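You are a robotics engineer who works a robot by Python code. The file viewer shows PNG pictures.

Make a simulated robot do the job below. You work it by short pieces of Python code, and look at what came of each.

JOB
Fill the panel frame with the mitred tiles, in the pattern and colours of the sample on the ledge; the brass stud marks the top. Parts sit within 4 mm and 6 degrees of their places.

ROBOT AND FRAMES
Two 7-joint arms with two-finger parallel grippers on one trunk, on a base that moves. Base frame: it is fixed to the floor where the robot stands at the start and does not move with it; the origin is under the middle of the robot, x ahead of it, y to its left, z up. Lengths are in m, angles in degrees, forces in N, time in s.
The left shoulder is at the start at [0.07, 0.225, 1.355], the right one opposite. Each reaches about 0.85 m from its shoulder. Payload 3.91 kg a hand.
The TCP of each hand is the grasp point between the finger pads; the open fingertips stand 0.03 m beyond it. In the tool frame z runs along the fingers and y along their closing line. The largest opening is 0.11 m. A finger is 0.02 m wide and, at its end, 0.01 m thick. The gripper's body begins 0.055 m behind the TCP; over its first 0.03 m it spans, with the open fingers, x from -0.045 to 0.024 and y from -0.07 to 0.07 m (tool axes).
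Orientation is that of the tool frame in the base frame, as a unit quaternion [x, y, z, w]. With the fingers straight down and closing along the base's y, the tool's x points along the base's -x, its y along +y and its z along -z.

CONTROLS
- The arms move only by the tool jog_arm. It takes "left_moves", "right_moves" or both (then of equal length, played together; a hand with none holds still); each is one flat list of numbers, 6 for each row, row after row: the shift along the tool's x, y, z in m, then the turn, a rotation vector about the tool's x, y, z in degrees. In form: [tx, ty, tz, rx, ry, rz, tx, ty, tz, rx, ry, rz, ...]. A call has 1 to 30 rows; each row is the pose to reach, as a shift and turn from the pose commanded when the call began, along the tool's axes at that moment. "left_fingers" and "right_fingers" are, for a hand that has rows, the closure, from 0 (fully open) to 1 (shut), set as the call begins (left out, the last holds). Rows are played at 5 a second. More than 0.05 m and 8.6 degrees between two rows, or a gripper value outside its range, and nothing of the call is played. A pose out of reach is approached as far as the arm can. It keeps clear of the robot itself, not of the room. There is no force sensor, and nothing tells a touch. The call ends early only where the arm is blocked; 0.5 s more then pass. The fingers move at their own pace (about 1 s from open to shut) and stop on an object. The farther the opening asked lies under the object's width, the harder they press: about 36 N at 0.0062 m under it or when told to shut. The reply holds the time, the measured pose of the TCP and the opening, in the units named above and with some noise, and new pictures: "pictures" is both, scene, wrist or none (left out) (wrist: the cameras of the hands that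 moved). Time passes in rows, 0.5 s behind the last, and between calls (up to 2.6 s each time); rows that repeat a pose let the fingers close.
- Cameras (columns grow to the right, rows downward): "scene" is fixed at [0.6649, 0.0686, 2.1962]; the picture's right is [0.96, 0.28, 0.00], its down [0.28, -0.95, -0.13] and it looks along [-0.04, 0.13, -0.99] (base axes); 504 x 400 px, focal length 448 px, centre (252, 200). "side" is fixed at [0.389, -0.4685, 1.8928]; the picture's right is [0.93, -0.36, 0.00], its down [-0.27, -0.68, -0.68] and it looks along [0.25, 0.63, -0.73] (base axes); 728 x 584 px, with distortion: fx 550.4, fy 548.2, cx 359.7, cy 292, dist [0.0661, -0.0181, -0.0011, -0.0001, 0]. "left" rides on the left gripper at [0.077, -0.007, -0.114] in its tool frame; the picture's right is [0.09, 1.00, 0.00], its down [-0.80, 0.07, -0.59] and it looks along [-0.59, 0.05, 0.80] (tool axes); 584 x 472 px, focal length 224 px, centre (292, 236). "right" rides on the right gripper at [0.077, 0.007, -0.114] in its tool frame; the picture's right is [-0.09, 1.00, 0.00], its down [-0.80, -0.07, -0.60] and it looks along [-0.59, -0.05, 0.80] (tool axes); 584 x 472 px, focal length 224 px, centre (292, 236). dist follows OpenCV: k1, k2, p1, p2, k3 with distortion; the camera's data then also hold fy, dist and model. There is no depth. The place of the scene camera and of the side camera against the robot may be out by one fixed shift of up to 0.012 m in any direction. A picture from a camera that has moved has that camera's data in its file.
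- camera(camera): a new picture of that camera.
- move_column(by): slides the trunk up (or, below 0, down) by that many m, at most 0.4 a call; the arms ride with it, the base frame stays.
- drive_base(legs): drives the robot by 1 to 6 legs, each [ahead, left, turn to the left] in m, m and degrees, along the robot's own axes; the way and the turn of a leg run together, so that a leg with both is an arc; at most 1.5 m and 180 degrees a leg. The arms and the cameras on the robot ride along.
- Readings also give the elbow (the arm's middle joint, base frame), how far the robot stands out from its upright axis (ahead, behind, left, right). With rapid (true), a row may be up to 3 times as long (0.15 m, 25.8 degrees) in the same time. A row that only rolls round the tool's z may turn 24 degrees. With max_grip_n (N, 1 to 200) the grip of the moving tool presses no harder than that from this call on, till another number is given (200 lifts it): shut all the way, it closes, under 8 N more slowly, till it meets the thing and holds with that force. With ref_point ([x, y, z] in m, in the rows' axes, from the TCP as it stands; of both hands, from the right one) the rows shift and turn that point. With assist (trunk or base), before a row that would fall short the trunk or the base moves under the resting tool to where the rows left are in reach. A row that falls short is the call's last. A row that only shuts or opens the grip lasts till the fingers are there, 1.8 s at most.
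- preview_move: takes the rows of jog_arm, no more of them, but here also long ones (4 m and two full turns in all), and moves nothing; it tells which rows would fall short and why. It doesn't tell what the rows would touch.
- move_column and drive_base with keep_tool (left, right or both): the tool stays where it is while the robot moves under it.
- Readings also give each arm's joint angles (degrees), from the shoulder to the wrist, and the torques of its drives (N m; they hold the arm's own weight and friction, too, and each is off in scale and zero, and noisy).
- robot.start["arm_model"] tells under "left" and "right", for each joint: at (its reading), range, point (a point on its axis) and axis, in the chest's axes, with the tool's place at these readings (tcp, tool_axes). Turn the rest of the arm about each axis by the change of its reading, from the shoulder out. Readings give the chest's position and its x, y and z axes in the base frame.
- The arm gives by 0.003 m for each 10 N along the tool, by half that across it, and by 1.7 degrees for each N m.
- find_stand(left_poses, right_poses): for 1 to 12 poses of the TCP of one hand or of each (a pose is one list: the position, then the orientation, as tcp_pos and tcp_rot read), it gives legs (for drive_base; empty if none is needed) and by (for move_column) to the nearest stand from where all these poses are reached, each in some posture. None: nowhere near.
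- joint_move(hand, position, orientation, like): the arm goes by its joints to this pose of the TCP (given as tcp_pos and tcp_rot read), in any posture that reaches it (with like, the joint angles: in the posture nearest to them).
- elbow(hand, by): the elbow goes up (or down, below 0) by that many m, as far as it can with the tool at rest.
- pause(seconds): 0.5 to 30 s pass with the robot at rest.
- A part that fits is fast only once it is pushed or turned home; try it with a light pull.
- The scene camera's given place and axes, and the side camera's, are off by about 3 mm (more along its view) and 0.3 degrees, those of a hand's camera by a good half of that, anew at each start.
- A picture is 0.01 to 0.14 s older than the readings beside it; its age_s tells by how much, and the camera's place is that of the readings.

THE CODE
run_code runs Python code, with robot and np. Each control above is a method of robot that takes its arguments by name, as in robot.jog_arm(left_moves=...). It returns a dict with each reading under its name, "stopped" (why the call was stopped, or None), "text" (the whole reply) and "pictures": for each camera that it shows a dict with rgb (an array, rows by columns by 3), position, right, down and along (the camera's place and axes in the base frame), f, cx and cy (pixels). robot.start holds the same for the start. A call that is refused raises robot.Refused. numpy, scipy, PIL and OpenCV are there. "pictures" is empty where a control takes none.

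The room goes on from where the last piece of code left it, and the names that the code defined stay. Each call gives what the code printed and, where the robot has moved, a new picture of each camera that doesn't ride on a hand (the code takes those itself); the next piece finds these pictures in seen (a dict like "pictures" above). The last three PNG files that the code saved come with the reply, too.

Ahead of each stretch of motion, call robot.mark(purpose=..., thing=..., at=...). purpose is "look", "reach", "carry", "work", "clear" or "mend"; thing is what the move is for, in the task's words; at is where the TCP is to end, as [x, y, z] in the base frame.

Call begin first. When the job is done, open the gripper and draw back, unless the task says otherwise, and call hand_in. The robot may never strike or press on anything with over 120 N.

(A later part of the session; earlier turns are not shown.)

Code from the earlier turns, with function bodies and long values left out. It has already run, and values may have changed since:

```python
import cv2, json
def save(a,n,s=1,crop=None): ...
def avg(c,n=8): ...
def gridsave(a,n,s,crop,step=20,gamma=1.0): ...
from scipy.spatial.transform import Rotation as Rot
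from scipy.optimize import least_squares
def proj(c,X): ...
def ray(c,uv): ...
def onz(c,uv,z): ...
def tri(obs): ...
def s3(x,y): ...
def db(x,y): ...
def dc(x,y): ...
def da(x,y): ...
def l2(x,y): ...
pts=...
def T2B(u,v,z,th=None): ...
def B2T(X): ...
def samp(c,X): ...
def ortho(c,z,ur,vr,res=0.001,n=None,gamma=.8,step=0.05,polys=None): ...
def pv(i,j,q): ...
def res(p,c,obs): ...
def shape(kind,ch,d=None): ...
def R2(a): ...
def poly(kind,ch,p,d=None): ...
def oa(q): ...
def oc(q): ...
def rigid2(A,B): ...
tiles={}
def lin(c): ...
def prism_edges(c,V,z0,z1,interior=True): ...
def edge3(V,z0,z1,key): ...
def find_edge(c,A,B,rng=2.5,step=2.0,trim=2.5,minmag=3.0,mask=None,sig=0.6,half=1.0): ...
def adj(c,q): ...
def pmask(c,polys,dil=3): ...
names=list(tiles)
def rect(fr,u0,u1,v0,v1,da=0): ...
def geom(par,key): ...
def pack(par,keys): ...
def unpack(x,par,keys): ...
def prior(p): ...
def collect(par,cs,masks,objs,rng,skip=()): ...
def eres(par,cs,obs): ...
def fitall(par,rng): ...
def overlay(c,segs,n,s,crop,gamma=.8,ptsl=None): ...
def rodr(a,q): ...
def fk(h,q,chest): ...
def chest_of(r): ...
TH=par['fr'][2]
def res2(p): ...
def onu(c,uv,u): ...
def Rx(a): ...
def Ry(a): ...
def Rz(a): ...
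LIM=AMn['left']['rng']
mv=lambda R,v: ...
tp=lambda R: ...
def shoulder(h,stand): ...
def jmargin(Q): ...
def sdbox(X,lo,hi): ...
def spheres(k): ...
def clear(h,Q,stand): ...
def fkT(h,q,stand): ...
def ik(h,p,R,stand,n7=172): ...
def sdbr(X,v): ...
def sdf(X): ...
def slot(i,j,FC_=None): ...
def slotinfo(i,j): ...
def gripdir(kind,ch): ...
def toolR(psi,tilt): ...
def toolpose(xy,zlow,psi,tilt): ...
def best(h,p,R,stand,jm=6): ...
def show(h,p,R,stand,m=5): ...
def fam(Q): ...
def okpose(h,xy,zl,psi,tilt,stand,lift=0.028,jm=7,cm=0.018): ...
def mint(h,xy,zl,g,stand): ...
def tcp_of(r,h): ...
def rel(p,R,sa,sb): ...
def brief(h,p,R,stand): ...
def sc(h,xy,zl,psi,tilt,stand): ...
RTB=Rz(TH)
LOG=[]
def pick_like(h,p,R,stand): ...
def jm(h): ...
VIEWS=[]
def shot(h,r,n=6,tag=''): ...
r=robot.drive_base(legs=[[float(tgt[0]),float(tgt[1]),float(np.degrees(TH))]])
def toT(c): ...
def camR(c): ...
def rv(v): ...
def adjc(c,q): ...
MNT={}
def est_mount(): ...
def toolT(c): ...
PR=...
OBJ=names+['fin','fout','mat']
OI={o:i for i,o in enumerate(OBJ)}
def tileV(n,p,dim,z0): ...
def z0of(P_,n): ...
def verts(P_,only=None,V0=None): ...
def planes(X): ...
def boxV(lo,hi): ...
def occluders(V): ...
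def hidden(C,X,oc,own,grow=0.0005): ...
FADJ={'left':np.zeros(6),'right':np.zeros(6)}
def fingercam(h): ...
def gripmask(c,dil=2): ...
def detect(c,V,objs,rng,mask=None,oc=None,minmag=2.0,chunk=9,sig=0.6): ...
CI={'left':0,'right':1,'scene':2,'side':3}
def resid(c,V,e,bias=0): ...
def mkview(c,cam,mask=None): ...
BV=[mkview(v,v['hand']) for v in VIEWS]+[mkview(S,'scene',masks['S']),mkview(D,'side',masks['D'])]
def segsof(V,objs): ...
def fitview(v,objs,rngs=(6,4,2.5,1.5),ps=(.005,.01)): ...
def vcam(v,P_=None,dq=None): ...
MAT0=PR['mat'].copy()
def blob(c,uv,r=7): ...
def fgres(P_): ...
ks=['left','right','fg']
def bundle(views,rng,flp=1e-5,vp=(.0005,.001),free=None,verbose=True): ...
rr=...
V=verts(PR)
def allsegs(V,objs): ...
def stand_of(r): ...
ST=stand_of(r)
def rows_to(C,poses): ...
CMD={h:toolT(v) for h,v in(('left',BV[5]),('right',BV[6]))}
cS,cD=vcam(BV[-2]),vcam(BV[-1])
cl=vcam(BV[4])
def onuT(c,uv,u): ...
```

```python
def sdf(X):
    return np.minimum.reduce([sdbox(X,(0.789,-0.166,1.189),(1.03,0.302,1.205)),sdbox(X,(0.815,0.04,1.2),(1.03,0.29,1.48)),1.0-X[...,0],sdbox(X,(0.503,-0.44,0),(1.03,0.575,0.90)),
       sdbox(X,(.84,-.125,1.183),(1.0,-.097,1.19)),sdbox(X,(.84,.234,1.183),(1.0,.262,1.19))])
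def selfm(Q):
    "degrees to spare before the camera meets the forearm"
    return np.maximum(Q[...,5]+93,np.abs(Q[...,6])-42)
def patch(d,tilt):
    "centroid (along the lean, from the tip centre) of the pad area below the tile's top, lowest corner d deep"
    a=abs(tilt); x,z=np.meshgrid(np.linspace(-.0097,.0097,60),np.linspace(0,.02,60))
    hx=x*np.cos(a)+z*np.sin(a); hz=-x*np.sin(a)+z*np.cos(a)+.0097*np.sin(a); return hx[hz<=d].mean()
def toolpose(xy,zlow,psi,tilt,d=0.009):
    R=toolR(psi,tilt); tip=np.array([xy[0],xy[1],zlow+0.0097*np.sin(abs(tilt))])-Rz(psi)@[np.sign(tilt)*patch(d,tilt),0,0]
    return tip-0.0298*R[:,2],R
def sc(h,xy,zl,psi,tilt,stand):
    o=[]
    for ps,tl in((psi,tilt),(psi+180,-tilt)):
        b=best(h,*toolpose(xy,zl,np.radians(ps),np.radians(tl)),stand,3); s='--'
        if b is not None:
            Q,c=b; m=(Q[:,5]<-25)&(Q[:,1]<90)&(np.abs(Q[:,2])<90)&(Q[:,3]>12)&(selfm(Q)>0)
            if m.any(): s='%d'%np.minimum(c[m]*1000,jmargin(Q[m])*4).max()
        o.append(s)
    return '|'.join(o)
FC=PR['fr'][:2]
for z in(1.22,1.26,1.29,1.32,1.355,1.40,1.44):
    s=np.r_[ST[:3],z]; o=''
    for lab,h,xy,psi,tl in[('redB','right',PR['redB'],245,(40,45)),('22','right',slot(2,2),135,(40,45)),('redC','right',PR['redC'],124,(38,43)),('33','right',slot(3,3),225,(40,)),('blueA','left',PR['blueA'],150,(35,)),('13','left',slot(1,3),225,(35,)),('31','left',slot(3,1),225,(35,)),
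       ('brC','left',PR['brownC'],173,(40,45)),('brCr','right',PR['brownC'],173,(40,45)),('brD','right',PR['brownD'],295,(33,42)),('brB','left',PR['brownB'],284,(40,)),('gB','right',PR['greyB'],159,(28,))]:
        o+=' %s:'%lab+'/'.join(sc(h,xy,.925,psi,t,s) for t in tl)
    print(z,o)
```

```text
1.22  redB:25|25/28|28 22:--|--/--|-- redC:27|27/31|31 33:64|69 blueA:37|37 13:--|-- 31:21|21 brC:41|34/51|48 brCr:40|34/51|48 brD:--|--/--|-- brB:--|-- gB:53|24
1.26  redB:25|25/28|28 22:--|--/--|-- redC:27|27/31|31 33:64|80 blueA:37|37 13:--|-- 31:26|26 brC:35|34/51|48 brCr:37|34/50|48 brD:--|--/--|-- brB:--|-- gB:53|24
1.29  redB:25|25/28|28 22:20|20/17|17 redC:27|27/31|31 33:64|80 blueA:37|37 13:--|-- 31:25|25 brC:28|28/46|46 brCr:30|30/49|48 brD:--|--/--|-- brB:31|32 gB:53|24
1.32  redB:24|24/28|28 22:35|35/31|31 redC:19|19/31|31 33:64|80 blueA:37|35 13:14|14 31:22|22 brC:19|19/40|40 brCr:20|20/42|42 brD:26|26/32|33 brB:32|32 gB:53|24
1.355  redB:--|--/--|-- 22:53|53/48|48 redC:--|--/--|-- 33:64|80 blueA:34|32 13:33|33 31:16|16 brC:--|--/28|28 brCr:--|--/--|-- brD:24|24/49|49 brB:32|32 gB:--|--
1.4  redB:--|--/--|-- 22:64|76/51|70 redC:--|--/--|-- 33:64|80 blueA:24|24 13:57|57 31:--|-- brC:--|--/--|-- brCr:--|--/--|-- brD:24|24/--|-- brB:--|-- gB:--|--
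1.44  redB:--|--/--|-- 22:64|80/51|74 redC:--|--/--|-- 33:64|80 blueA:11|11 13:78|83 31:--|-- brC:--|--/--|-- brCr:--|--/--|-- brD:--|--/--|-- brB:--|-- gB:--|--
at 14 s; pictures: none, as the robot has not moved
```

```python
DOWN=np.diag([1.,-1,-1])
def wrap(a): return (a+np.pi)%(2*np.pi)-np.pi
def split(R):
    "lean vector (toward the wrist) and heading"
    up=-R[:,2]; a=np.arccos(np.clip(up[2],-1,1)); n=np.hypot(up[0],up[1]); l=up[:2]/n*a if n>1e-9 else np.zeros(2)
    R0=rv([-l[1],l[0],0]).T@R@DOWN; return l,np.arctan2(R0[1,0],R0[0,0])
def join(l,psi): return rv([-l[1],l[0],0])@Rz(psi)@DOWN
def tipof(P_): return P_[0]+0.0298*P_[1][:,2]
def sstep(x): x=np.clip(x,0,1); return x*x*(3-2*x)
def dense(A,B,vias=(),dpsi=None,carry=False,rot=(0.,1.),n=600,rad=0.02):
    "fingertip path through vias with rounded corners; the turn runs over the part rot of the way"
    pts_=np.array([tipof(A)]+[np.array(v,float) for v in vias]+[tipof(B)]); seg=np.linalg.norm(np.diff(pts_,axis=0),axis=1)+1e-9; X=[pts_[0]]
    for i in range(1,len(pts_)-1):
        ri=min(rad*(1 if i in(1,len(pts_)-2) else 3),seg[i-1]*(.6 if i==1 else .5),seg[i]*(.6 if i==len(pts_)-2 else .5))
        a=pts_[i]+(pts_[i-1]-pts_[i])/seg[i-1]*ri; b=pts_[i]+(pts_[i+1]-pts_[i])/seg[i]*ri; t=np.linspace(0,1,12)[:,None]; X+=list((1-t)**2*a+2*t*(1-t)*pts_[i]+t*t*b)
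    X=np.array(X+[pts_[-1]]); s=np.r_[0,np.cumsum(np.linalg.norm(np.diff(X,axis=0),axis=1)+1e-9)]; L=s[-1]; ss=np.linspace(0,L,n)
    X=np.stack([np.interp(ss,s,X[:,k]) for k in range(3)],1)
    la,pa=split(A[1]); lb,pb=split(B[1]); d=wrap(pb-pa)
    if dpsi is not None: d+=2*np.pi*np.round((dpsi-d)/(2*np.pi))
    s0,s1=rot[0],L-rot[1]
    w=np.clip((ss-s0)/max(s1-s0,1e-6),0,1) if s1>s0 else ss/L
    w=.5*w+.5*sstep(w); out=[]
    for x,t in zip(X,w):
        l=(R2(d*t)@((1-t)*la+t*R2(-d)@lb)) if carry else (1-t)*la+t*lb
        R=join(l,pa+d*t); out.append((x-.0298*R[:,2],R))
    return out
def timeit(path,vmax=.042,wmax=8.0,v0=.012,v1=.008,acc=.012):
    P_=np.array([p for p,R in path]); Rs=np.array([R for p,R in path])
    dl=np.linalg.norm(np.diff(P_,axis=0),axis=1); da=np.degrees(np.arccos(np.clip((np.einsum('nij,nij->n',Rs[1:],Rs[:-1])-1)/2,-1,1)))
    ds=np.maximum(dl,da*vmax/wmax)+1e-9; s=np.cumsum(ds)-ds/2; L=ds.sum()
    v=np.minimum(vmax,np.minimum(np.sqrt((v0/2)**2+2*acc*s),np.sqrt((v1/2)**2+2*acc*.7*(L-s))))
    T=np.r_[0,np.cumsum(ds/v)]; n=max(1,int(np.ceil(T[-1]))); idx=np.interp(np.linspace(0,T[-1],n+1)[1:],T,np.arange(len(T))); out=[]
    for x in idx:
        i=min(int(x),len(path)-2); f=x-i; out.append((P_[i]+f*(P_[i+1]-P_[i]),Rs[i]@rv(f*Rot.from_matrix(Rs[i].T@Rs[i+1]).as_rotvec())))
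    return out
def jac(h,q,stand):
    Q=np.vstack([q,q+np.eye(7)*.01]); k=fkT(h,Q,stand); dp=(k['p'][1:]-k['p'][0]); dR=k['R'][1:]@k['R'][0].T
    return k['p'][0],k['R'][0],np.c_[dp,np.c_[dR[:,2,1],dR[:,0,2],dR[:,1,0]]].T/np.radians(.01)
JW=np.ones(7)
def simulate(h,q,poses,stand,sub=2):
    q=np.array(q,float); Q=[];E=[]
    for p,R in poses:
        for it in range(6):
            p0,R0,J=jac(h,q,stand); e=np.r_[p-p0,Rot.from_matrix(R@R0.T).as_rotvec()]
            if it and np.abs(e).max()<2e-4: break
            e=e*(.5 if it==0 else 1); w=JW.copy()
            for k in range(3):
                dq=np.degrees(w*(J.T@np.linalg.solve((J*w)@J.T+1e-5*np.eye(6),e))); bad=(q+dq>LIM[:,1]-2)&(dq>0)|(q+dq<LIM[:,0]+2)&(dq<0)
                if not(bad&(w>1e-6)).any(): break
                w[bad]=1e-9
            q=np.clip(q+dq*min(1,15/np.abs(dq).max()),LIM[:,0]+1,LIM[:,1]-1)
        p0,R0,J=jac(h,q,stand); Q.append(q.copy()); E.append(np.linalg.norm(p-p0)+.1*np.linalg.norm(Rot.from_matrix(R@R0.T).as_rotvec()))
    return np.array(Q),np.array(E)
LAST={'r':r}
def qnow(h): return np.array(LAST['r'][h+'_joint angles'])
def check(h,poses,show=True):
    Q,E=simulate(h,qnow(h),poses,ST); c=clear(h,Q,ST)
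    t=robot.preview_move(**{h+'_moves':rows_to(CMD[h],poses[:30] if len(poses)<=30 else poses[::-1][::2][::-1]).ravel().tolist()})['text']
    if show: print(h,len(poses),'rows; sim end',np.round(Q[-1]),'err %.4f'%E.max(),'clr min %d end %d'%(c.min()*1000,c[-1]*1000),'jm %d self %d'%(jmargin(Q).min(),selfm(Q).min()),'|',t[:330])
    return Q,c,t=='every row is in reach'
def play(h,poses,fingers=None,grip=None):
    for i in range(0,len(poses),30):
        ps=poses[i:i+30]; kw={h+'_moves':rows_to(CMD[h],ps).ravel().tolist(),'pictures':'none'}
        if fingers is not None and i==0: kw[h+'_fingers']=float(fingers)
        if grip is not None: kw['max_grip_n']=grip
        r=robot.jog_arm(**kw); LAST['r']=r; LOG.append(r); CMD[h]=ps[-1]
        p,R=tcp_of(r,h); p=B2T(p); R=RTB.T@R
        print('  t',r['t'],'stopped',r['stopped'],'q',np.round(r[h+'_joint angles']),'open',r[h+'_grip_width'],'dp',np.round((p-CMD[h][0])*1000,1),'dR',np.round(np.degrees(Rot.from_matrix(R@CMD[h][1].T).as_rotvec()),2),'zs',r['chest position'][2])
        if r['stopped']: print(r['text']); raise RuntimeError('stopped')
    return r
def clo(w): return 1-w/0.11
def mark(purpose,thing,p): robot.mark(purpose=purpose,thing=thing,at=T2B(*p).round(4).tolist())
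def ztop(n): return z0of(PR,n)+PR['dim'][4]
def graspof(n,lean,tilt,far,d,up=0.):
    "lean: rough direction (deg) toward the wrist; far: camera on the other side"
    t=tiles[n]; g=PR[n][2]+gripdir(t['kind'],t['ch'])
    if np.cos(g-np.radians(lean))<0: g+=np.pi
    xy=PR[n][:2]+(R2(PR[n][2])@[0,-.0015] if t['kind']=='T' else 0)
    return toolpose(xy,ztop(n)-d+up,g+(np.pi if far else 0),np.radians(-tilt if far else tilt),d)
def gw(n): return .049 if tiles[n]['kind']=='T' else .0346
mark('reach','grey end tile',graspof('greyB',159,28,False,.011)[0])
r=robot.move_column(by=-0.045); LAST['r']=r; LOG.append(r); ST=stand_of(r); print(ST,r['stopped'])
for h in CMD:
    c=toT(shot(h,r,1)); CMD[h]=toolT(c); VIEWS.pop(); print(h,CMD[h][0],B2T(r[h+'_tcp_pos']),r[h+'_joint angles'])
H=graspof('greyB',159,28,False,.011,up=.03)
poses=timeit(dense(CMD['right'],H,rot=(0,0))); Q,c,ok=check('right',poses)
```

```text
[ 0.1812  0.0945 -0.0099  1.3115] None
left [0.6873 0.47   1.0182] [0.6877 0.4703 1.0202] [1.4, 0.2, 21.8, 119.2, -8.5, -85.4, 7.0]
right [ 0.7398 -0.2919  1.0401] [ 0.7392 -0.2928  1.0386] [15.0, 7.5, 13.6, 106.3, 5.1, -92.6, 2.0]
right 9 rows; sim end [ 56.  14.   9.  32.   2. -61.   1.] err 0.0001 clr min 55 end 55 jm 23 self 1 | every row is in reach
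at 15 s; pictures: scene, side
```

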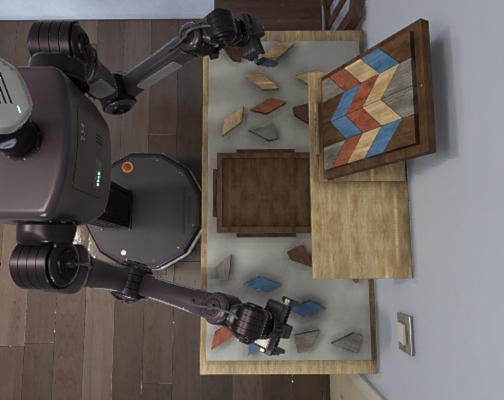

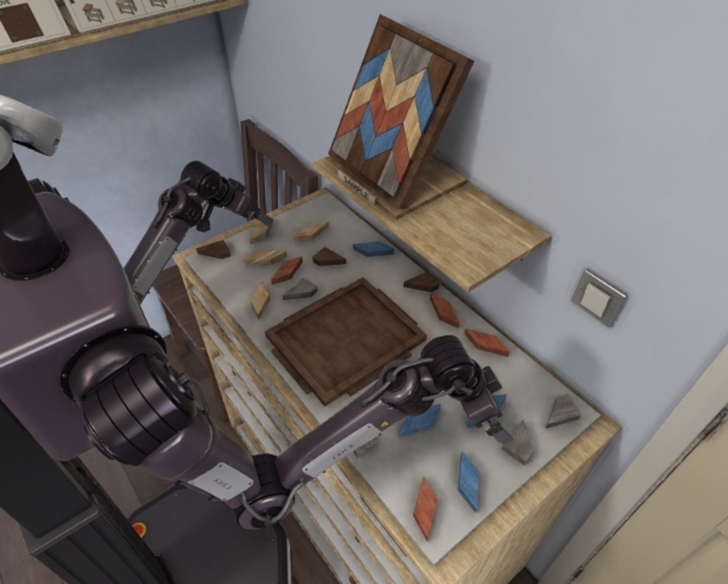

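```python
r=play('right',poses,clo(.049+.018))
def look(h,tag='',n=6):
    c=shot(h,LAST['r'],n,tag); v=mkview(c,h); return v
def truetool(v):
    "tool pose in the scene, from the located camera"
    c=vcam(v); t,M=MNT[v['cam']]; m=adjc(dict(position=t,R=M),PR[v['cam']]); R=camR(c).T@m['R']; return c['position']-R@m['position'],R
def pdiff(A,B): return np.round((A[0]-B[0])*1000,2),np.round(np.degrees(Rot.from_matrix(A[1]@B[1].T).as_rotvec()),2)
v=look('right','hover greyB'); print('read-cmd',pdiff(toolT(v),CMD['right']))
print(fitview(v,OBJ,(4,2.5,1.5),ps=(.0012,.002)),v['dq']*1000); print('true-cmd',pdiff(truetool(v),CMD['right']))
V=verts(PR); e=detect(vcam(v),V,OBJ,1.2,v['mask']); overlay(vcam(v),segsof(V,OBJ),'a.png',2.4,(0,0,584,330),ptsl=e[:,4:6])
```

```text
t 17.7 stopped None q [ 55.  14.   8.  34.   2. -61.   2.] open 0.0674 dp [-0.2  1.6  0.2] dR [-0.16 -0.11 -0.07] zs 1.3112
read-cmd (array([1.55, 1.47, 1.2 ]), array([-0.2 , -0.15, -0.15]))
(24, np.float64(0.0426625479613402)) [-1.4047 -0.1766 -1.1242  1.1217  0.4891  0.1011]
true-cmd (array([-0.08,  0.76,  1.33]), array([-0.16, -0.1 , -0.13]))
at 18 s; pictures: scene, side, a.png
```

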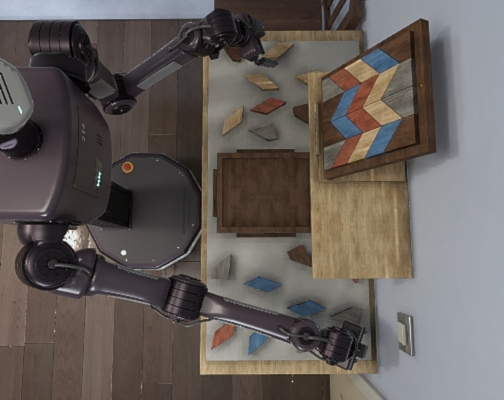

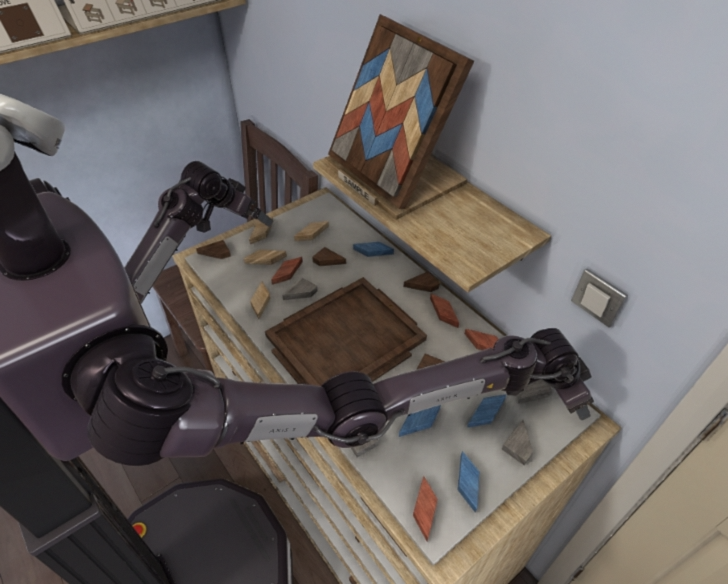

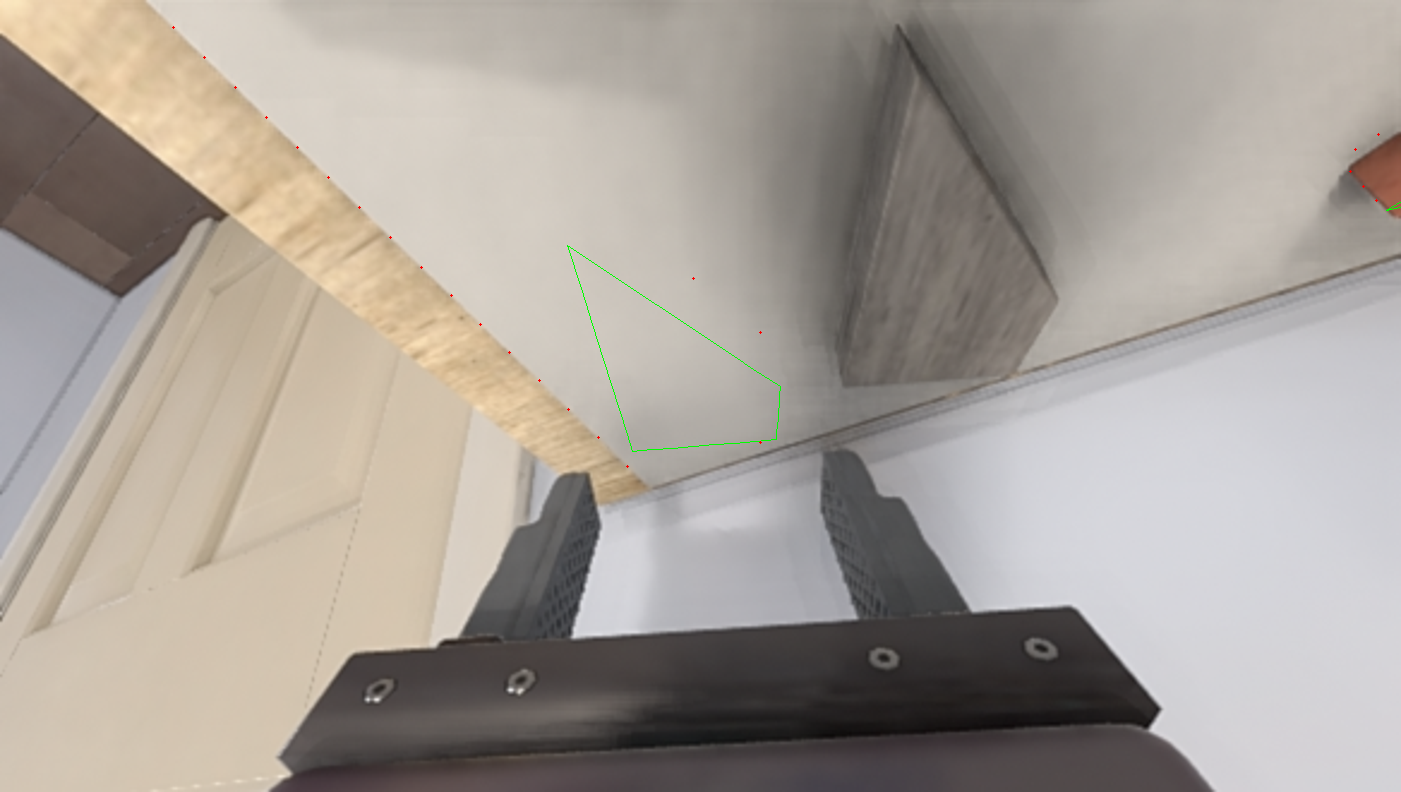

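```python
def fixedview(cam,n=3):
    ims=[robot.camera(camera=cam)['pictures'][cam] for i in range(n)]; c=dict(ims[0]); c['rgb']=np.mean([x['rgb'] for x in ims],0)
    v=mkview(c,cam,None); v['dq']=BV[-2 if cam=='scene' else -1]['dq'].copy() if 'FIXDQ' not in globals() else FIXDQ[cam]; v['mask']=armmask(vcam(v)); return v
def armmask(c):
    m=np.zeros(c['rgb'].shape[:2],np.uint8)
    for h in('left','right'):
        k=fkT(h,qnow(h),ST); C,rr=spheres(k)
        C=np.vstack([C,[k['p']+k['R']@np.array(x) for x in[(0,y,z) for y in(-.05,-.03,.03,.05) for z in(-.04,-.015,.01,.025)]]]); rr=np.r_[rr,[.016]*16]
        for X,q in zip(C,rr):
            d=(X-c['position'])@camR(c)[2]; u=proj(c,X); cv2.circle(m,(int(u[0]),int(u[1])),int(1.1*q*c['f']/d+2),1,-1)
    return m>0
FIXDQ={'scene':BV[-2]['dq'].copy(),'side':BV[-1]['dq'].copy()}
vs,vd=fixedview('scene'),fixedview('side')
overlay(vcam(vd),segsof(V,OBJ),'a.png',3,(170,200,630,560)); overlay(vcam(vs),segsof(V,OBJ),'b.png',3.2,(190,30,400,380))
Qp=np.array([[915,62],[1057,299],[1018,374],[845,386]])/2.4
X=onz(vcam(v),Qp,ztop('greyB')); print(X,PR['greyB'])
print(min([rigid2(shape('T',-1,dict(zip('whsat',PR['dim']))),np.roll(X[:,:2][::s],k,0))[::-1] for k in range(4) for s in(1,-1)],key=lambda z:z[0]))
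print(r['text'])
```

```text
[[ 0.8746 -0.2831  0.9178]
 [ 0.9404 -0.2557  0.9178]
 [ 0.9647 -0.2632  0.9178]
 [ 0.9454 -0.3099  0.9178]] [ 0.9397 -0.3543 -1.9348  0.      0.      0.    ]
(np.float64(0.0010807868077315978), array([ 0.9426, -0.2824, -1.9443]))
t: 17.7
left_tcp_pos: [0.5247, 0.6472, 1.0198]
left_tcp_rot: [-0.296, 0.907, 0.093, 0.285]
left_grip_width: 0.11
left_joint angles: [1.3, 0.1, 21.9, 119.4, -8.6, -85.4, 6.9]
left_joint torques: [9.16, 4.53, 0.67, 7.84, -0.06, 0.28, 0.05]
left_elbow: [0.1726, 0.3931, 1.0101]
right_tcp_pos: [0.9897, -0.0681, 0.9679]
right_tcp_rot: [0.036, 0.969, -0.01, 0.243]
right_grip_width: 0.0674
right_joint angles: [55.0, 14.0, 8.5, 33.5, 2.5, -61.4, 1.7]
right_joint torques: [19.76, 2.77, 0.32, 7.92, 0.15, 0.52, -0.12]
right_elbow: [0.5391, -0.0582, 1.159]
right joints allow a turn about the tool's z of: [220.0, -230.0]
trunk travel left (down, up): [-0.805, 0.135]
robot x, y, heading: [0.1449, 0.1423, 16.2]
stands out: [0.788, 0.265, 0.45, 0.488]
chest position: [0.1514, 0.1447, 1.3112]
chest axes: [[0.9609, 0.2768, -0.0042], [-0.2768, 0.9609, 0.0004], [0.0042, 0.0008, 1.0]]
at 18 s; pictures: a.png, b.png
```

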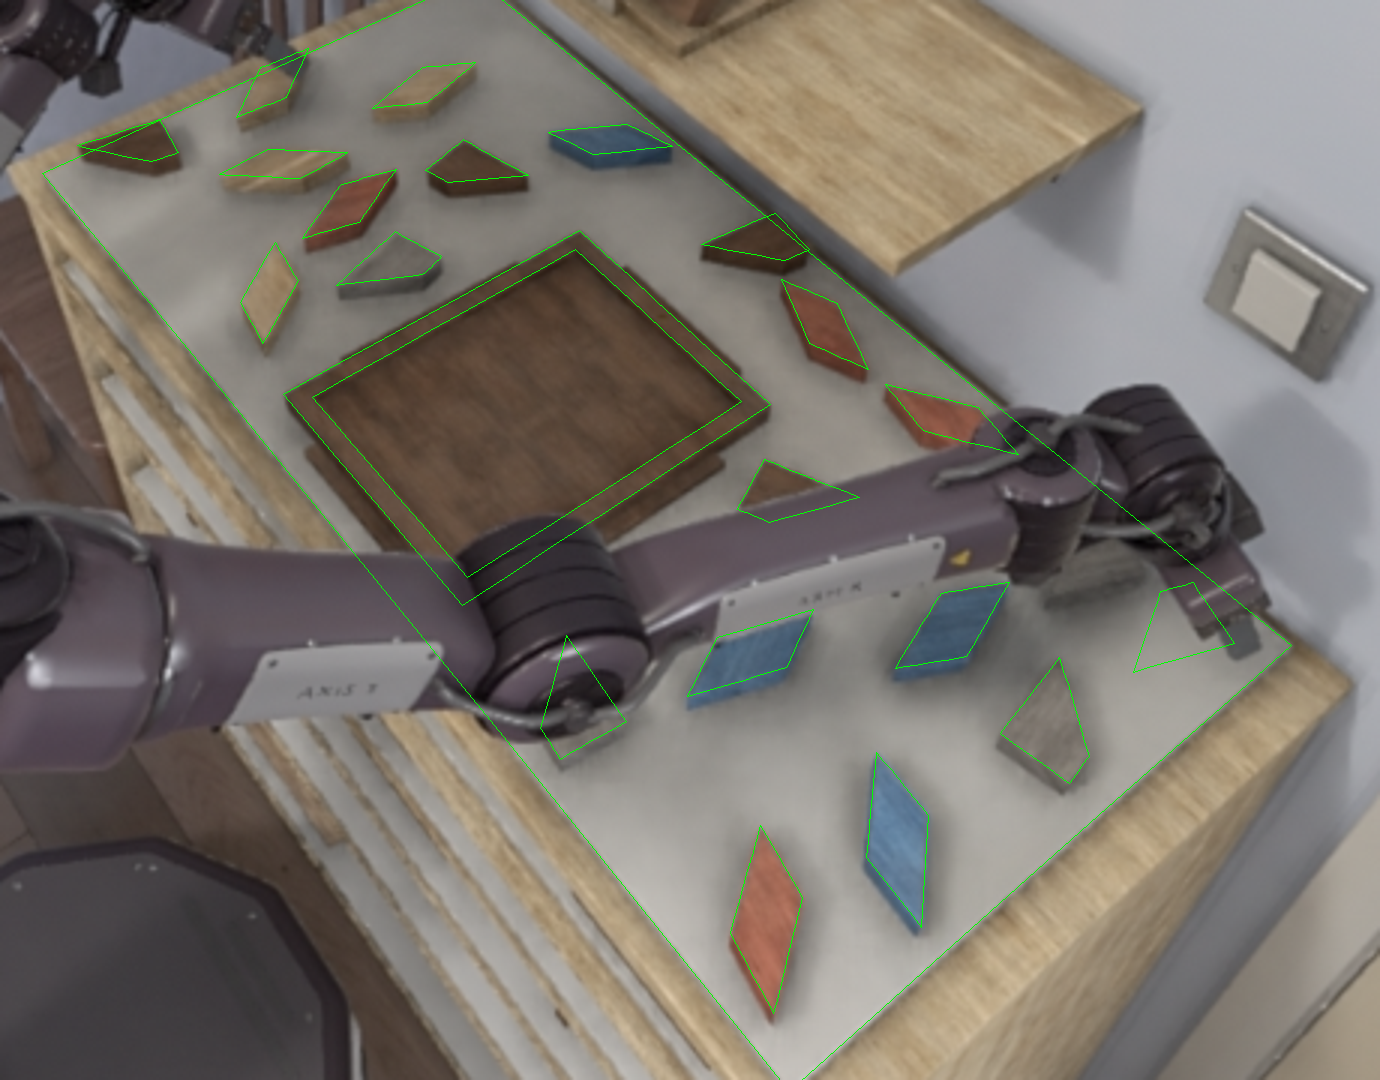

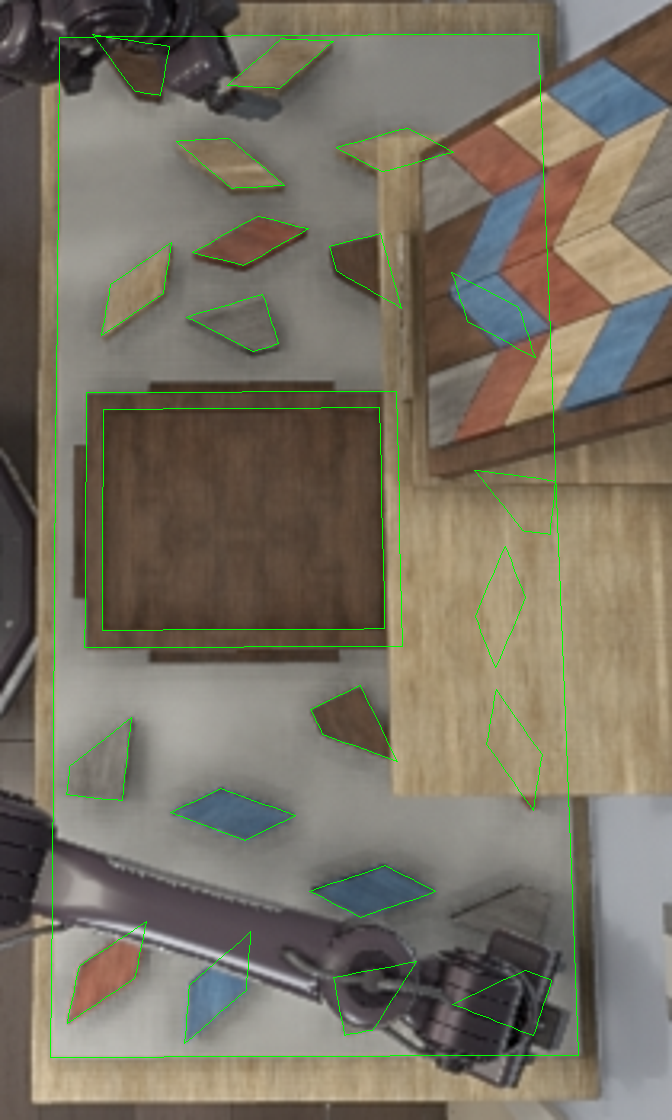

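```python
def joint(views,free,rngs=(3,2,1.3),ps=(.0012,.002),objs=None,minmag=2.0,mu=None):
    """locate hand views and free tiles together; free: name -> prior sigmas of (u,v,yaw,z,tx,ty), 0 = fixed"""
    hv=[v for v in views if v['cam'] in('left','right') and not v.get('locked')]; fn=list(free); sg={n:np.array(list(free[n])+[0]*(6-len(free[n])),float) for n in fn}
    mu=mu or {}; p0={n:mu.get(n,PR[n]).copy() for n in fn}
    for rng in rngs:
        V0=verts(PR); oc=occluders(V0); es=[detect(vcam(v),V0,(objs or OBJ) if v['cam'] in('left','right') else fn,rng,v['mask'],oc,minmag) for v in views]
        x0=np.concatenate([v['dq'] for v in hv]+[PR[n][sg[n]>0] for n in fn]); nv=6*len(hv)
        def up(x):
            P_=dict(PR); i=nv
            for n in fn: m=sg[n]>0; p=PR[n].copy(); p[m]=x[i:i+m.sum()]; P_[n]=p; i+=m.sum()
            return P_
        def f(x):
            P_=up(x); V=verts(P_,fn,V0); r=[]; k=0; pr=[]
            for v,e in zip(views,es):
                if any(v is w for w in hv): q=x[6*k:6*k+6]; k+=1; d=q-v.get('dq0',0); pr+=[d[:3]/ps[0],d[3:]/ps[1]]
                else: q=v['dq']
                r.append(resid(vcam(v,P_,q),V,e,PR['bias'][CI[v['cam']]])/e[:,8]*(1 if v['cam'] in('left','right') else .7))
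            r=np.concatenate(r); c=max(1.5,rng*1.3); r=np.sign(r)*c*np.sqrt(np.log1p((r/c)**2))
            return np.concatenate([r]+pr+[((P_[n]-p0[n])[sg[n]>0]/sg[n][sg[n]>0]) for n in fn])
        rr=least_squares(f,x0,x_scale=.001,max_nfev=20); PR.update(up(rr.x))
        for k,v in enumerate(hv): v['dq']=rr.x[6*k:6*k+6]
    V=verts(PR); cov=np.linalg.inv(rr.jac.T@rr.jac); info={}; i=nv
    for n in fn:
        m=(sg[n]>0).sum(); rs=np.concatenate([resid(vcam(v),V,e)[e[:,0]==OI[n]] for v,e in zip(views,es)])
        info[n]=dict(n=len(rs),med=float(np.median(np.abs(rs))) if len(rs) else 9,sd=np.sqrt(np.diag(cov)[i:i+m])); i+=m
    info['_es']=es; return info
def pinfo(info): return ' '.join('%s n%d med%.2f sd%s'%(n,i['n'],i['med'],np.round(i['sd']*1000,2)) for n,i in info.items() if n!='_es')
PR['greyB'][:3]=[0.9426,-0.2824,-1.9443]
info=joint([v,vs,vd],{'greyB':(.01,.01,.1)}); print(pinfo(info),PR['greyB'],pdiff(truetool(v),CMD['right']))
def showv(v,name,info=None,s=2.4,crop=(0,0,584,280),k=0,objs=None,extra=()):
    V=verts(PR); overlay(vcam(v),segsof(V,objs or OBJ)+list(extra),name,s,crop,ptsl=None if info is None else info['_es'][k][:,4:6])
def corr(h,v,T):
    "command that brings the true tool to T"
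    A=truetool(v); C=CMD[h]; dR=T[1]@A[1].T; return C[0]+(T[0]-A[0]),dR@C[1]
H=graspof('greyB',159,28,False,.011,up=.022); mark('reach','grey end tile',H[0]); Hc=corr('right',v,H)
poses=timeit(dense(CMD['right'],Hc,[tipof(Hc)+[0,-.012,.008]],rot=(0,0))); Q,c,ok=check('right',poses)
if ok:
    r=play('right',poses); v=look('right','hover greyB 2'); info=joint([v],{'greyB':(.001,.001,.02)}); print(pinfo(info),PR['greyB'],pdiff(truetool(v),CMD['right']),pdiff(truetool(v),H)); showv(v,'a.png',info)
```

```text
greyB n71 med0.30 sd[0.38 0.24 1.68] [ 0.9388 -0.2846 -1.9519  0.      0.      0.    ] (array([-1.6 , -0.12, -1.03]), array([-0.61, -0.03, -0.12]))
right 5 rows; sim end [ 50.   8.   4.  41.   8. -64.   5.] err 0.0000 clr min 29 end 29 jm 31 self 28 | every row is in reach
  t 19.8 stopped None q [ 50.   8.   4.  42.   8. -65.   5.] open 0.0674 dp [ 0.1  2.2 -1.3] dR [-0.21  0.06  0.32] zs 1.3112
greyB n42 med0.13 sd[0.08 0.08 1.63] [ 0.9409 -0.2837 -1.9525  0.      0.      0.    ] (array([-0.96,  1.6 ,  0.16]), array([-0.5 ,  0.28,  0.12])) (array([0.64, 1.72, 1.19]), array([0.12, 0.3 , 0.23]))
at 20 s; pictures: scene, side, a.png
```

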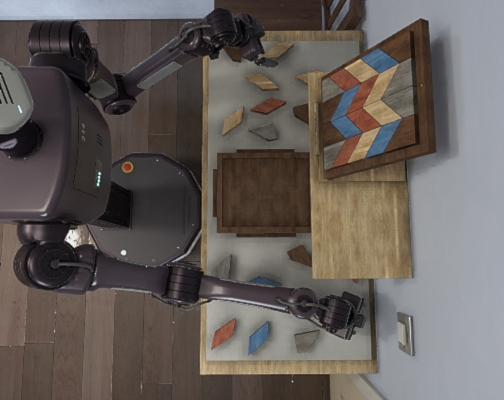

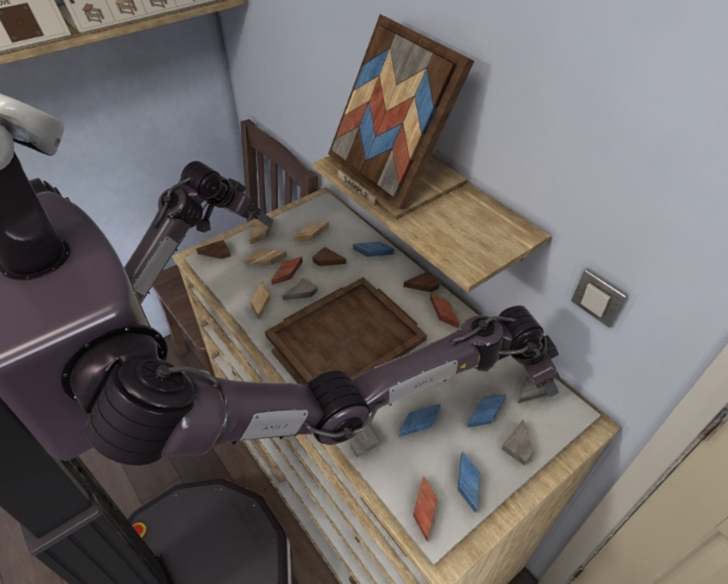

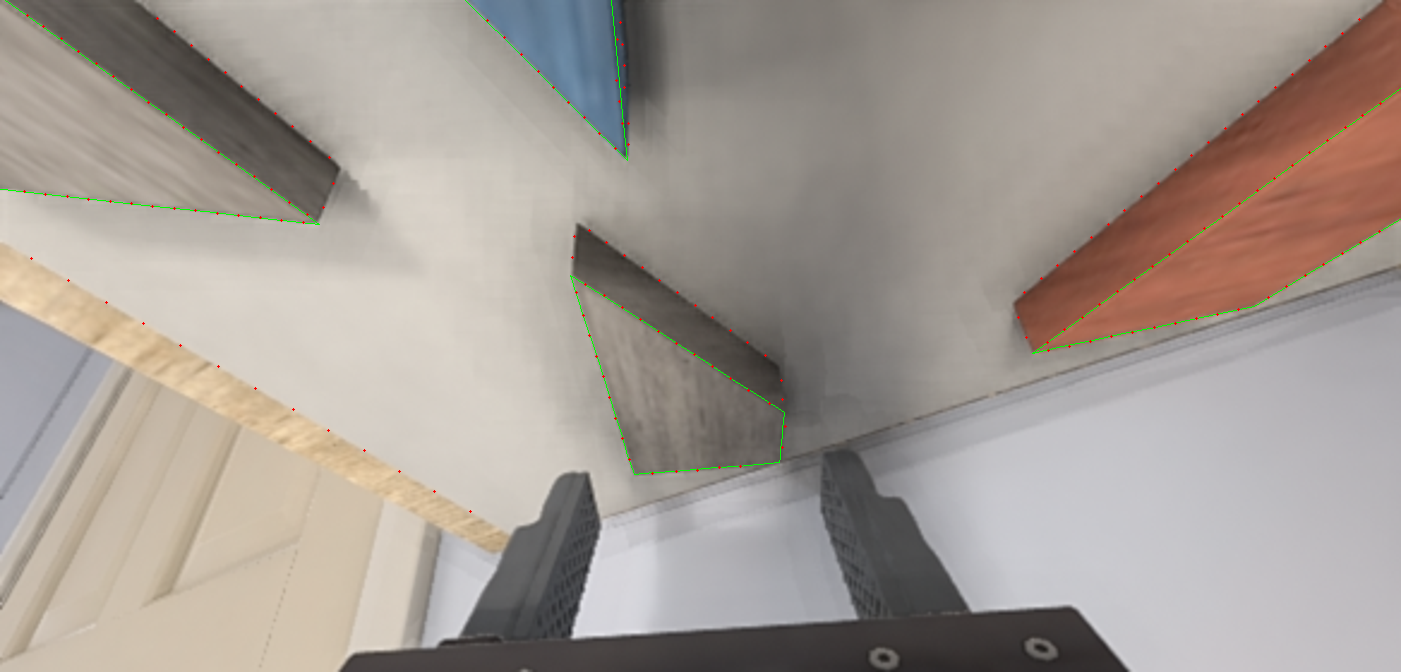

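```python
for w in BV: w['objs']=[o for o in OBJ if o!='greyB']
BV.insert(-2,v); rr=bundle(BV,1.2); FIXDQ={'scene':BV[-2]['dq'].copy(),'side':BV[-1]['dq'].copy()}
for h in FADJ: FADJ[h]=PR[h].copy()
print(v['dq']*1000,pdiff(truetool(v),CMD['right']))
G=graspof('greyB',159,28,False,.011); mark('reach','grey end tile',G[0]); Gc=corr('right',v,G)
poses=timeit(dense(CMD['right'],Gc,rot=(0,0)),v0=.008,v1=.005); Q,c,ok=check('right',poses)
r=play('right',poses)
v=look('right','at greyB'); info=joint([v],{'greyB':(.001,.001,.02)}); print(pinfo(info),PR['greyB'],pdiff(truetool(v),G))
if info['greyB']['med']<.3 and info['greyB']['n']>15:
    r=play('right',[CMD['right']],1.0,grip=15)
    v2=look('right','closed greyB'); info=joint([v2],{'greyB':(.002,.002,.03,.0005,.01,.01)}); print(pinfo(info),PR['greyB'],pdiff(truetool(v2),G)); showv(v2,'a.png',info)
```

```text
cost 459.74727562737894 1949 [0.08, 0.13, 0.09, 0.11, 0.11, 0.08, 0.08, 0.11, 0.15, 0.12]
   dim [49.0359 48.8388 48.7435 24.6087 18.8619]
   fr [696.8367  67.9703   1.1754 251.16   201.0282  15.4376 918.0909 908.3368]
   zm [899.0195]
   mat [-170.2689  288.8932 -470.0766  468.8289    0.2627]
   left [-0.2384  0.7108  6.5961 -2.0504  2.9083  2.6211]
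   right [-1.2164 -0.9159 -1.2428  0.2373 -3.088   1.2449]
   scene [ 4.5679  4.1301  2.7707  3.9159 -4.1047  0.3754]
   side [ 8.4567  0.8785  4.2767  2.0594 -0.557  -1.3017]
   bias [ 0.0459 -0.018   0.1202 -0.0079]
   fl [-0.0001  0.      0.     -0.    ]
   fg [  9.9627  -9.179   55.4361  29.6173  23.708  -63.8013  45.4565  24.9273]
[-0.0522 -0.4945  0.168   1.0298 -1.4537 -1.3537] (array([-0.75,  1.45,  0.17]), array([-0.47,  0.18,  0.2 ]))
right 3 rows; sim end [ 51.   8.   4.  35.   7. -60.   6.] err 0.0001 clr min 32 end 40 jm 31 self 30 | every row is in reach
  t 21.0 stopped None q [ 51.   8.   4.  37.   7. -60.   6.] open 0.0674 dp [ 0.3  2.1 -1.2] dR [ 0.01 -0.04  0.01] zs 1.3112
greyB n45 med0.13 sd[0.07 0.08 1.55] [ 0.941  -0.2837 -1.9519  0.      0.      0.    ] (array([-0.52,  0.19, -0.64]), array([ 0.39,  0.09, -0.31]))
  t 22.6 stopped None q [ 51.   8.   4.  37.   7. -60.   6.] open 0.0488 dp [ 0.4  2.1 -1.2] dR [0.05 0.07 0.01] zs 1.3112
greyB n37 med0.07 sd[0.27 0.15 4.2  0.21 4.27 4.29] [ 0.9407 -0.2833 -1.9616  0.0016  0.0079 -0.0048] (array([-0.56,  0.2 ,  0.19]), array([ 0.63, -0.05, -0.56]))
at 23 s; pictures: scene, side, a.png
```

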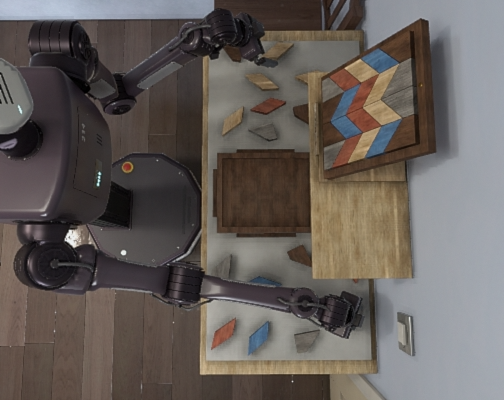

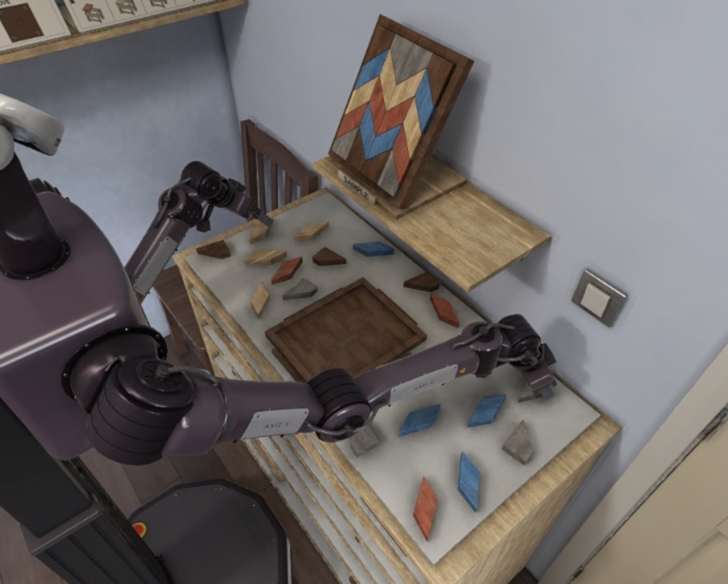

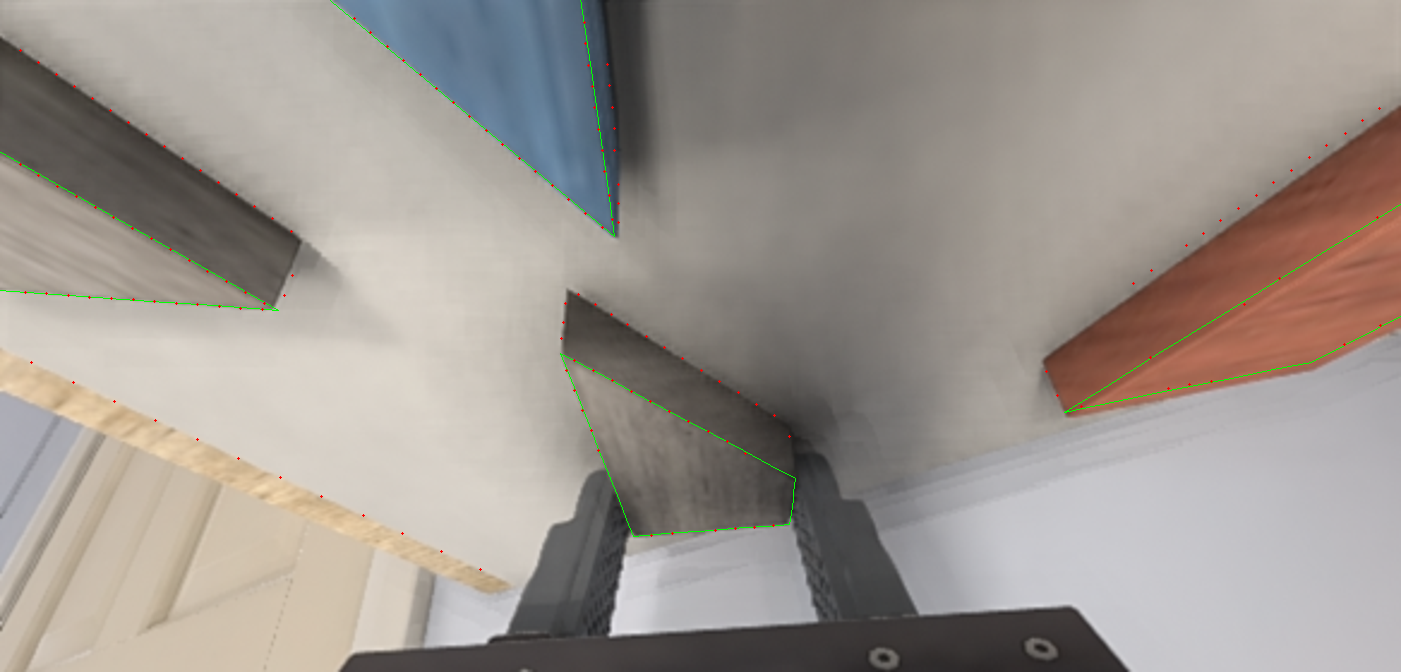

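```python
LDQ={'left':np.zeros(6),'right':BV[-3]['dq'].copy()}
def look(h,tag='',n=6,keep=1.0):
    c=shot(h,LAST['r'],n,tag); v=mkview(c,h); v['dq']=LDQ[h]*keep; v['dq0']=LDQ[h]*keep*.7; return v
def near(v,n=None,R=.22):
    p=truetool(v)[0]; return {m:(.0004,.0004,.004) for m in names if m!=n and m not in HOLD.values() and np.linalg.norm(PR[m][:2]-p[:2])<R}
HOLD={}
def tileT(n,p=None,base=None):
    p=PR[n] if p is None else p; z0=z0of(PR,n) if base is None else base
    return np.array([p[0],p[1],z0+p[3]+PR['dim'][4]/2]),rv([p[4],p[5],0])@Rz(p[2])
def settile(n,T):
    l,psi=split(T[1]@DOWN); PR[n]=np.array([T[0][0],T[0][1],psi,T[0][2]-z0of(PR,n)-PR['dim'][4]/2,-l[1],l[0]])
def mul(A,B): return A[0]+A[1]@B[0],A[1]@B[1]
def inv(A): return -A[1].T@A[0],A[1].T
PR['greyB']=np.array([0.9409,-0.2837,-1.9525,0,0,0])
for w in(v,v2): w['dq']=LDQ['right'].copy(); w['dq0']=LDQ['right']*.7
info=joint([v],{'greyB':(.001,.001,.02),**near(v,'greyB')}); print(pinfo(info),PR['greyB'],pdiff(truetool(v),G),v['dq']*1000)
v2['dq']=v['dq'].copy(); v2['dq0']=v['dq'].copy()
info=joint([v2],{'greyB':(.002,.002,.03,.0003,.005,.005)},ps=(.0003,.0005)); print(pinfo(info),PR['greyB'],pdiff(truetool(v2),G)); showv(v2,'a.png',info)
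LDQ['right']=v2['dq'].copy()
GRIP={'right':mul(inv(truetool(v2)),tileT('greyB'))}; HOLD['right']='greyB'; print(GRIP)
def slotp(i,j,bias=(0,0)):
    f=PR['fr']; y=[.1122,.05,0,-.05,-.1122][j]; xy=f[:2]+R2(f[2])@(np.array([y,-(i-1.5)*.05])+np.array(bias)/1000)
    return np.array([xy[0],xy[1],f[2]-np.pi/2+(np.pi if j==4 else 0)])
def placepose(h,sp,up,lean=None):
    "tool pose with the held tile level over sp, its bottom `up` above the frame's floor"
    n=HOLD[h]; opts=[sp[2]] if tiles[n]['kind']=='T' else [sp[2],sp[2]+np.pi]
    Ts=[mul((np.array([sp[0],sp[1],PR['fr'][7]+up+PR['dim'][4]/2]),Rz(a)),inv(GRIP[h])) for a in opts]
    return Ts[0] if len(Ts)==1 else max(Ts,key=lambda T:np.cos(split(T[1])[1]-np.radians(lean)))
Hp=placepose('right',slotp(1,0),.016); a=tipof(CMD['right']); b=tipof(Hp)
poses=timeit(dense(CMD['right'],Hp,[a+[0,0,.032],[.81,-.22,a[2]+.036],b+[-.005,-.03,.008]],carry=True,rot=(.03,.02))); Q,c,ok=check('right',poses); print(np.round(c*1000)); print(np.round(Q[::3]))
```

```text
greyB n46 med0.10 sd[0.24 0.22 1.84] redC n54 med0.09 sd[0.27 0.23 2.19] greyC n43 med0.10 sd[0.26 0.18 1.92] blueB n33 med0.08 sd[0.23 0.21 1.84] [ 0.941  -0.2838 -1.9524  0.      0.      0.    ] (array([-0.4 ,  0.05, -0.78]), array([ 0.35,  0.11, -0.34])) [-0.6039 -1.0398  0.1725  0.5727 -3.7173 -1.8635]
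greyB n37 med0.07 sd[0.2  0.14 3.36 0.16 3.27 3.18] [ 0.9408 -0.2836 -1.9591  0.0005  0.0016 -0.0018] (array([-0.42, -0.  , -0.94]), array([ 0.33,  0.06, -0.37]))
{'right': (array([0.0028, 0.0001, 0.03  ]), array([[-0.001 , -0.8849, -0.4657],
       [-1.    , -0.0003,  0.0027],
       [-0.0025,  0.4657, -0.8849]]))}
right 15 rows; sim end [ 29.  -5. -36.  77.  18. -81.  18.] err 0.0000 clr min 16 end 50 jm 17 self 9 | every row is in reach
[35. 26. 25. 16. 26. 44. 50. 53. 53. 52. 52. 51. 51. 50. 50.]
[[ 51.   8.   4.  38.   8. -62.   6.]
 [ 31.   6.   4.  74.  10. -77.   3.]
 [ 18.   5.  -7.  92.  12. -83.   5.]
 [ 22.   2. -23.  90.  15. -83.  11.]
 [ 27.  -3. -34.  81.  17. -82.  16.]]
at 23 s; pictures: scene, side, a.png
```

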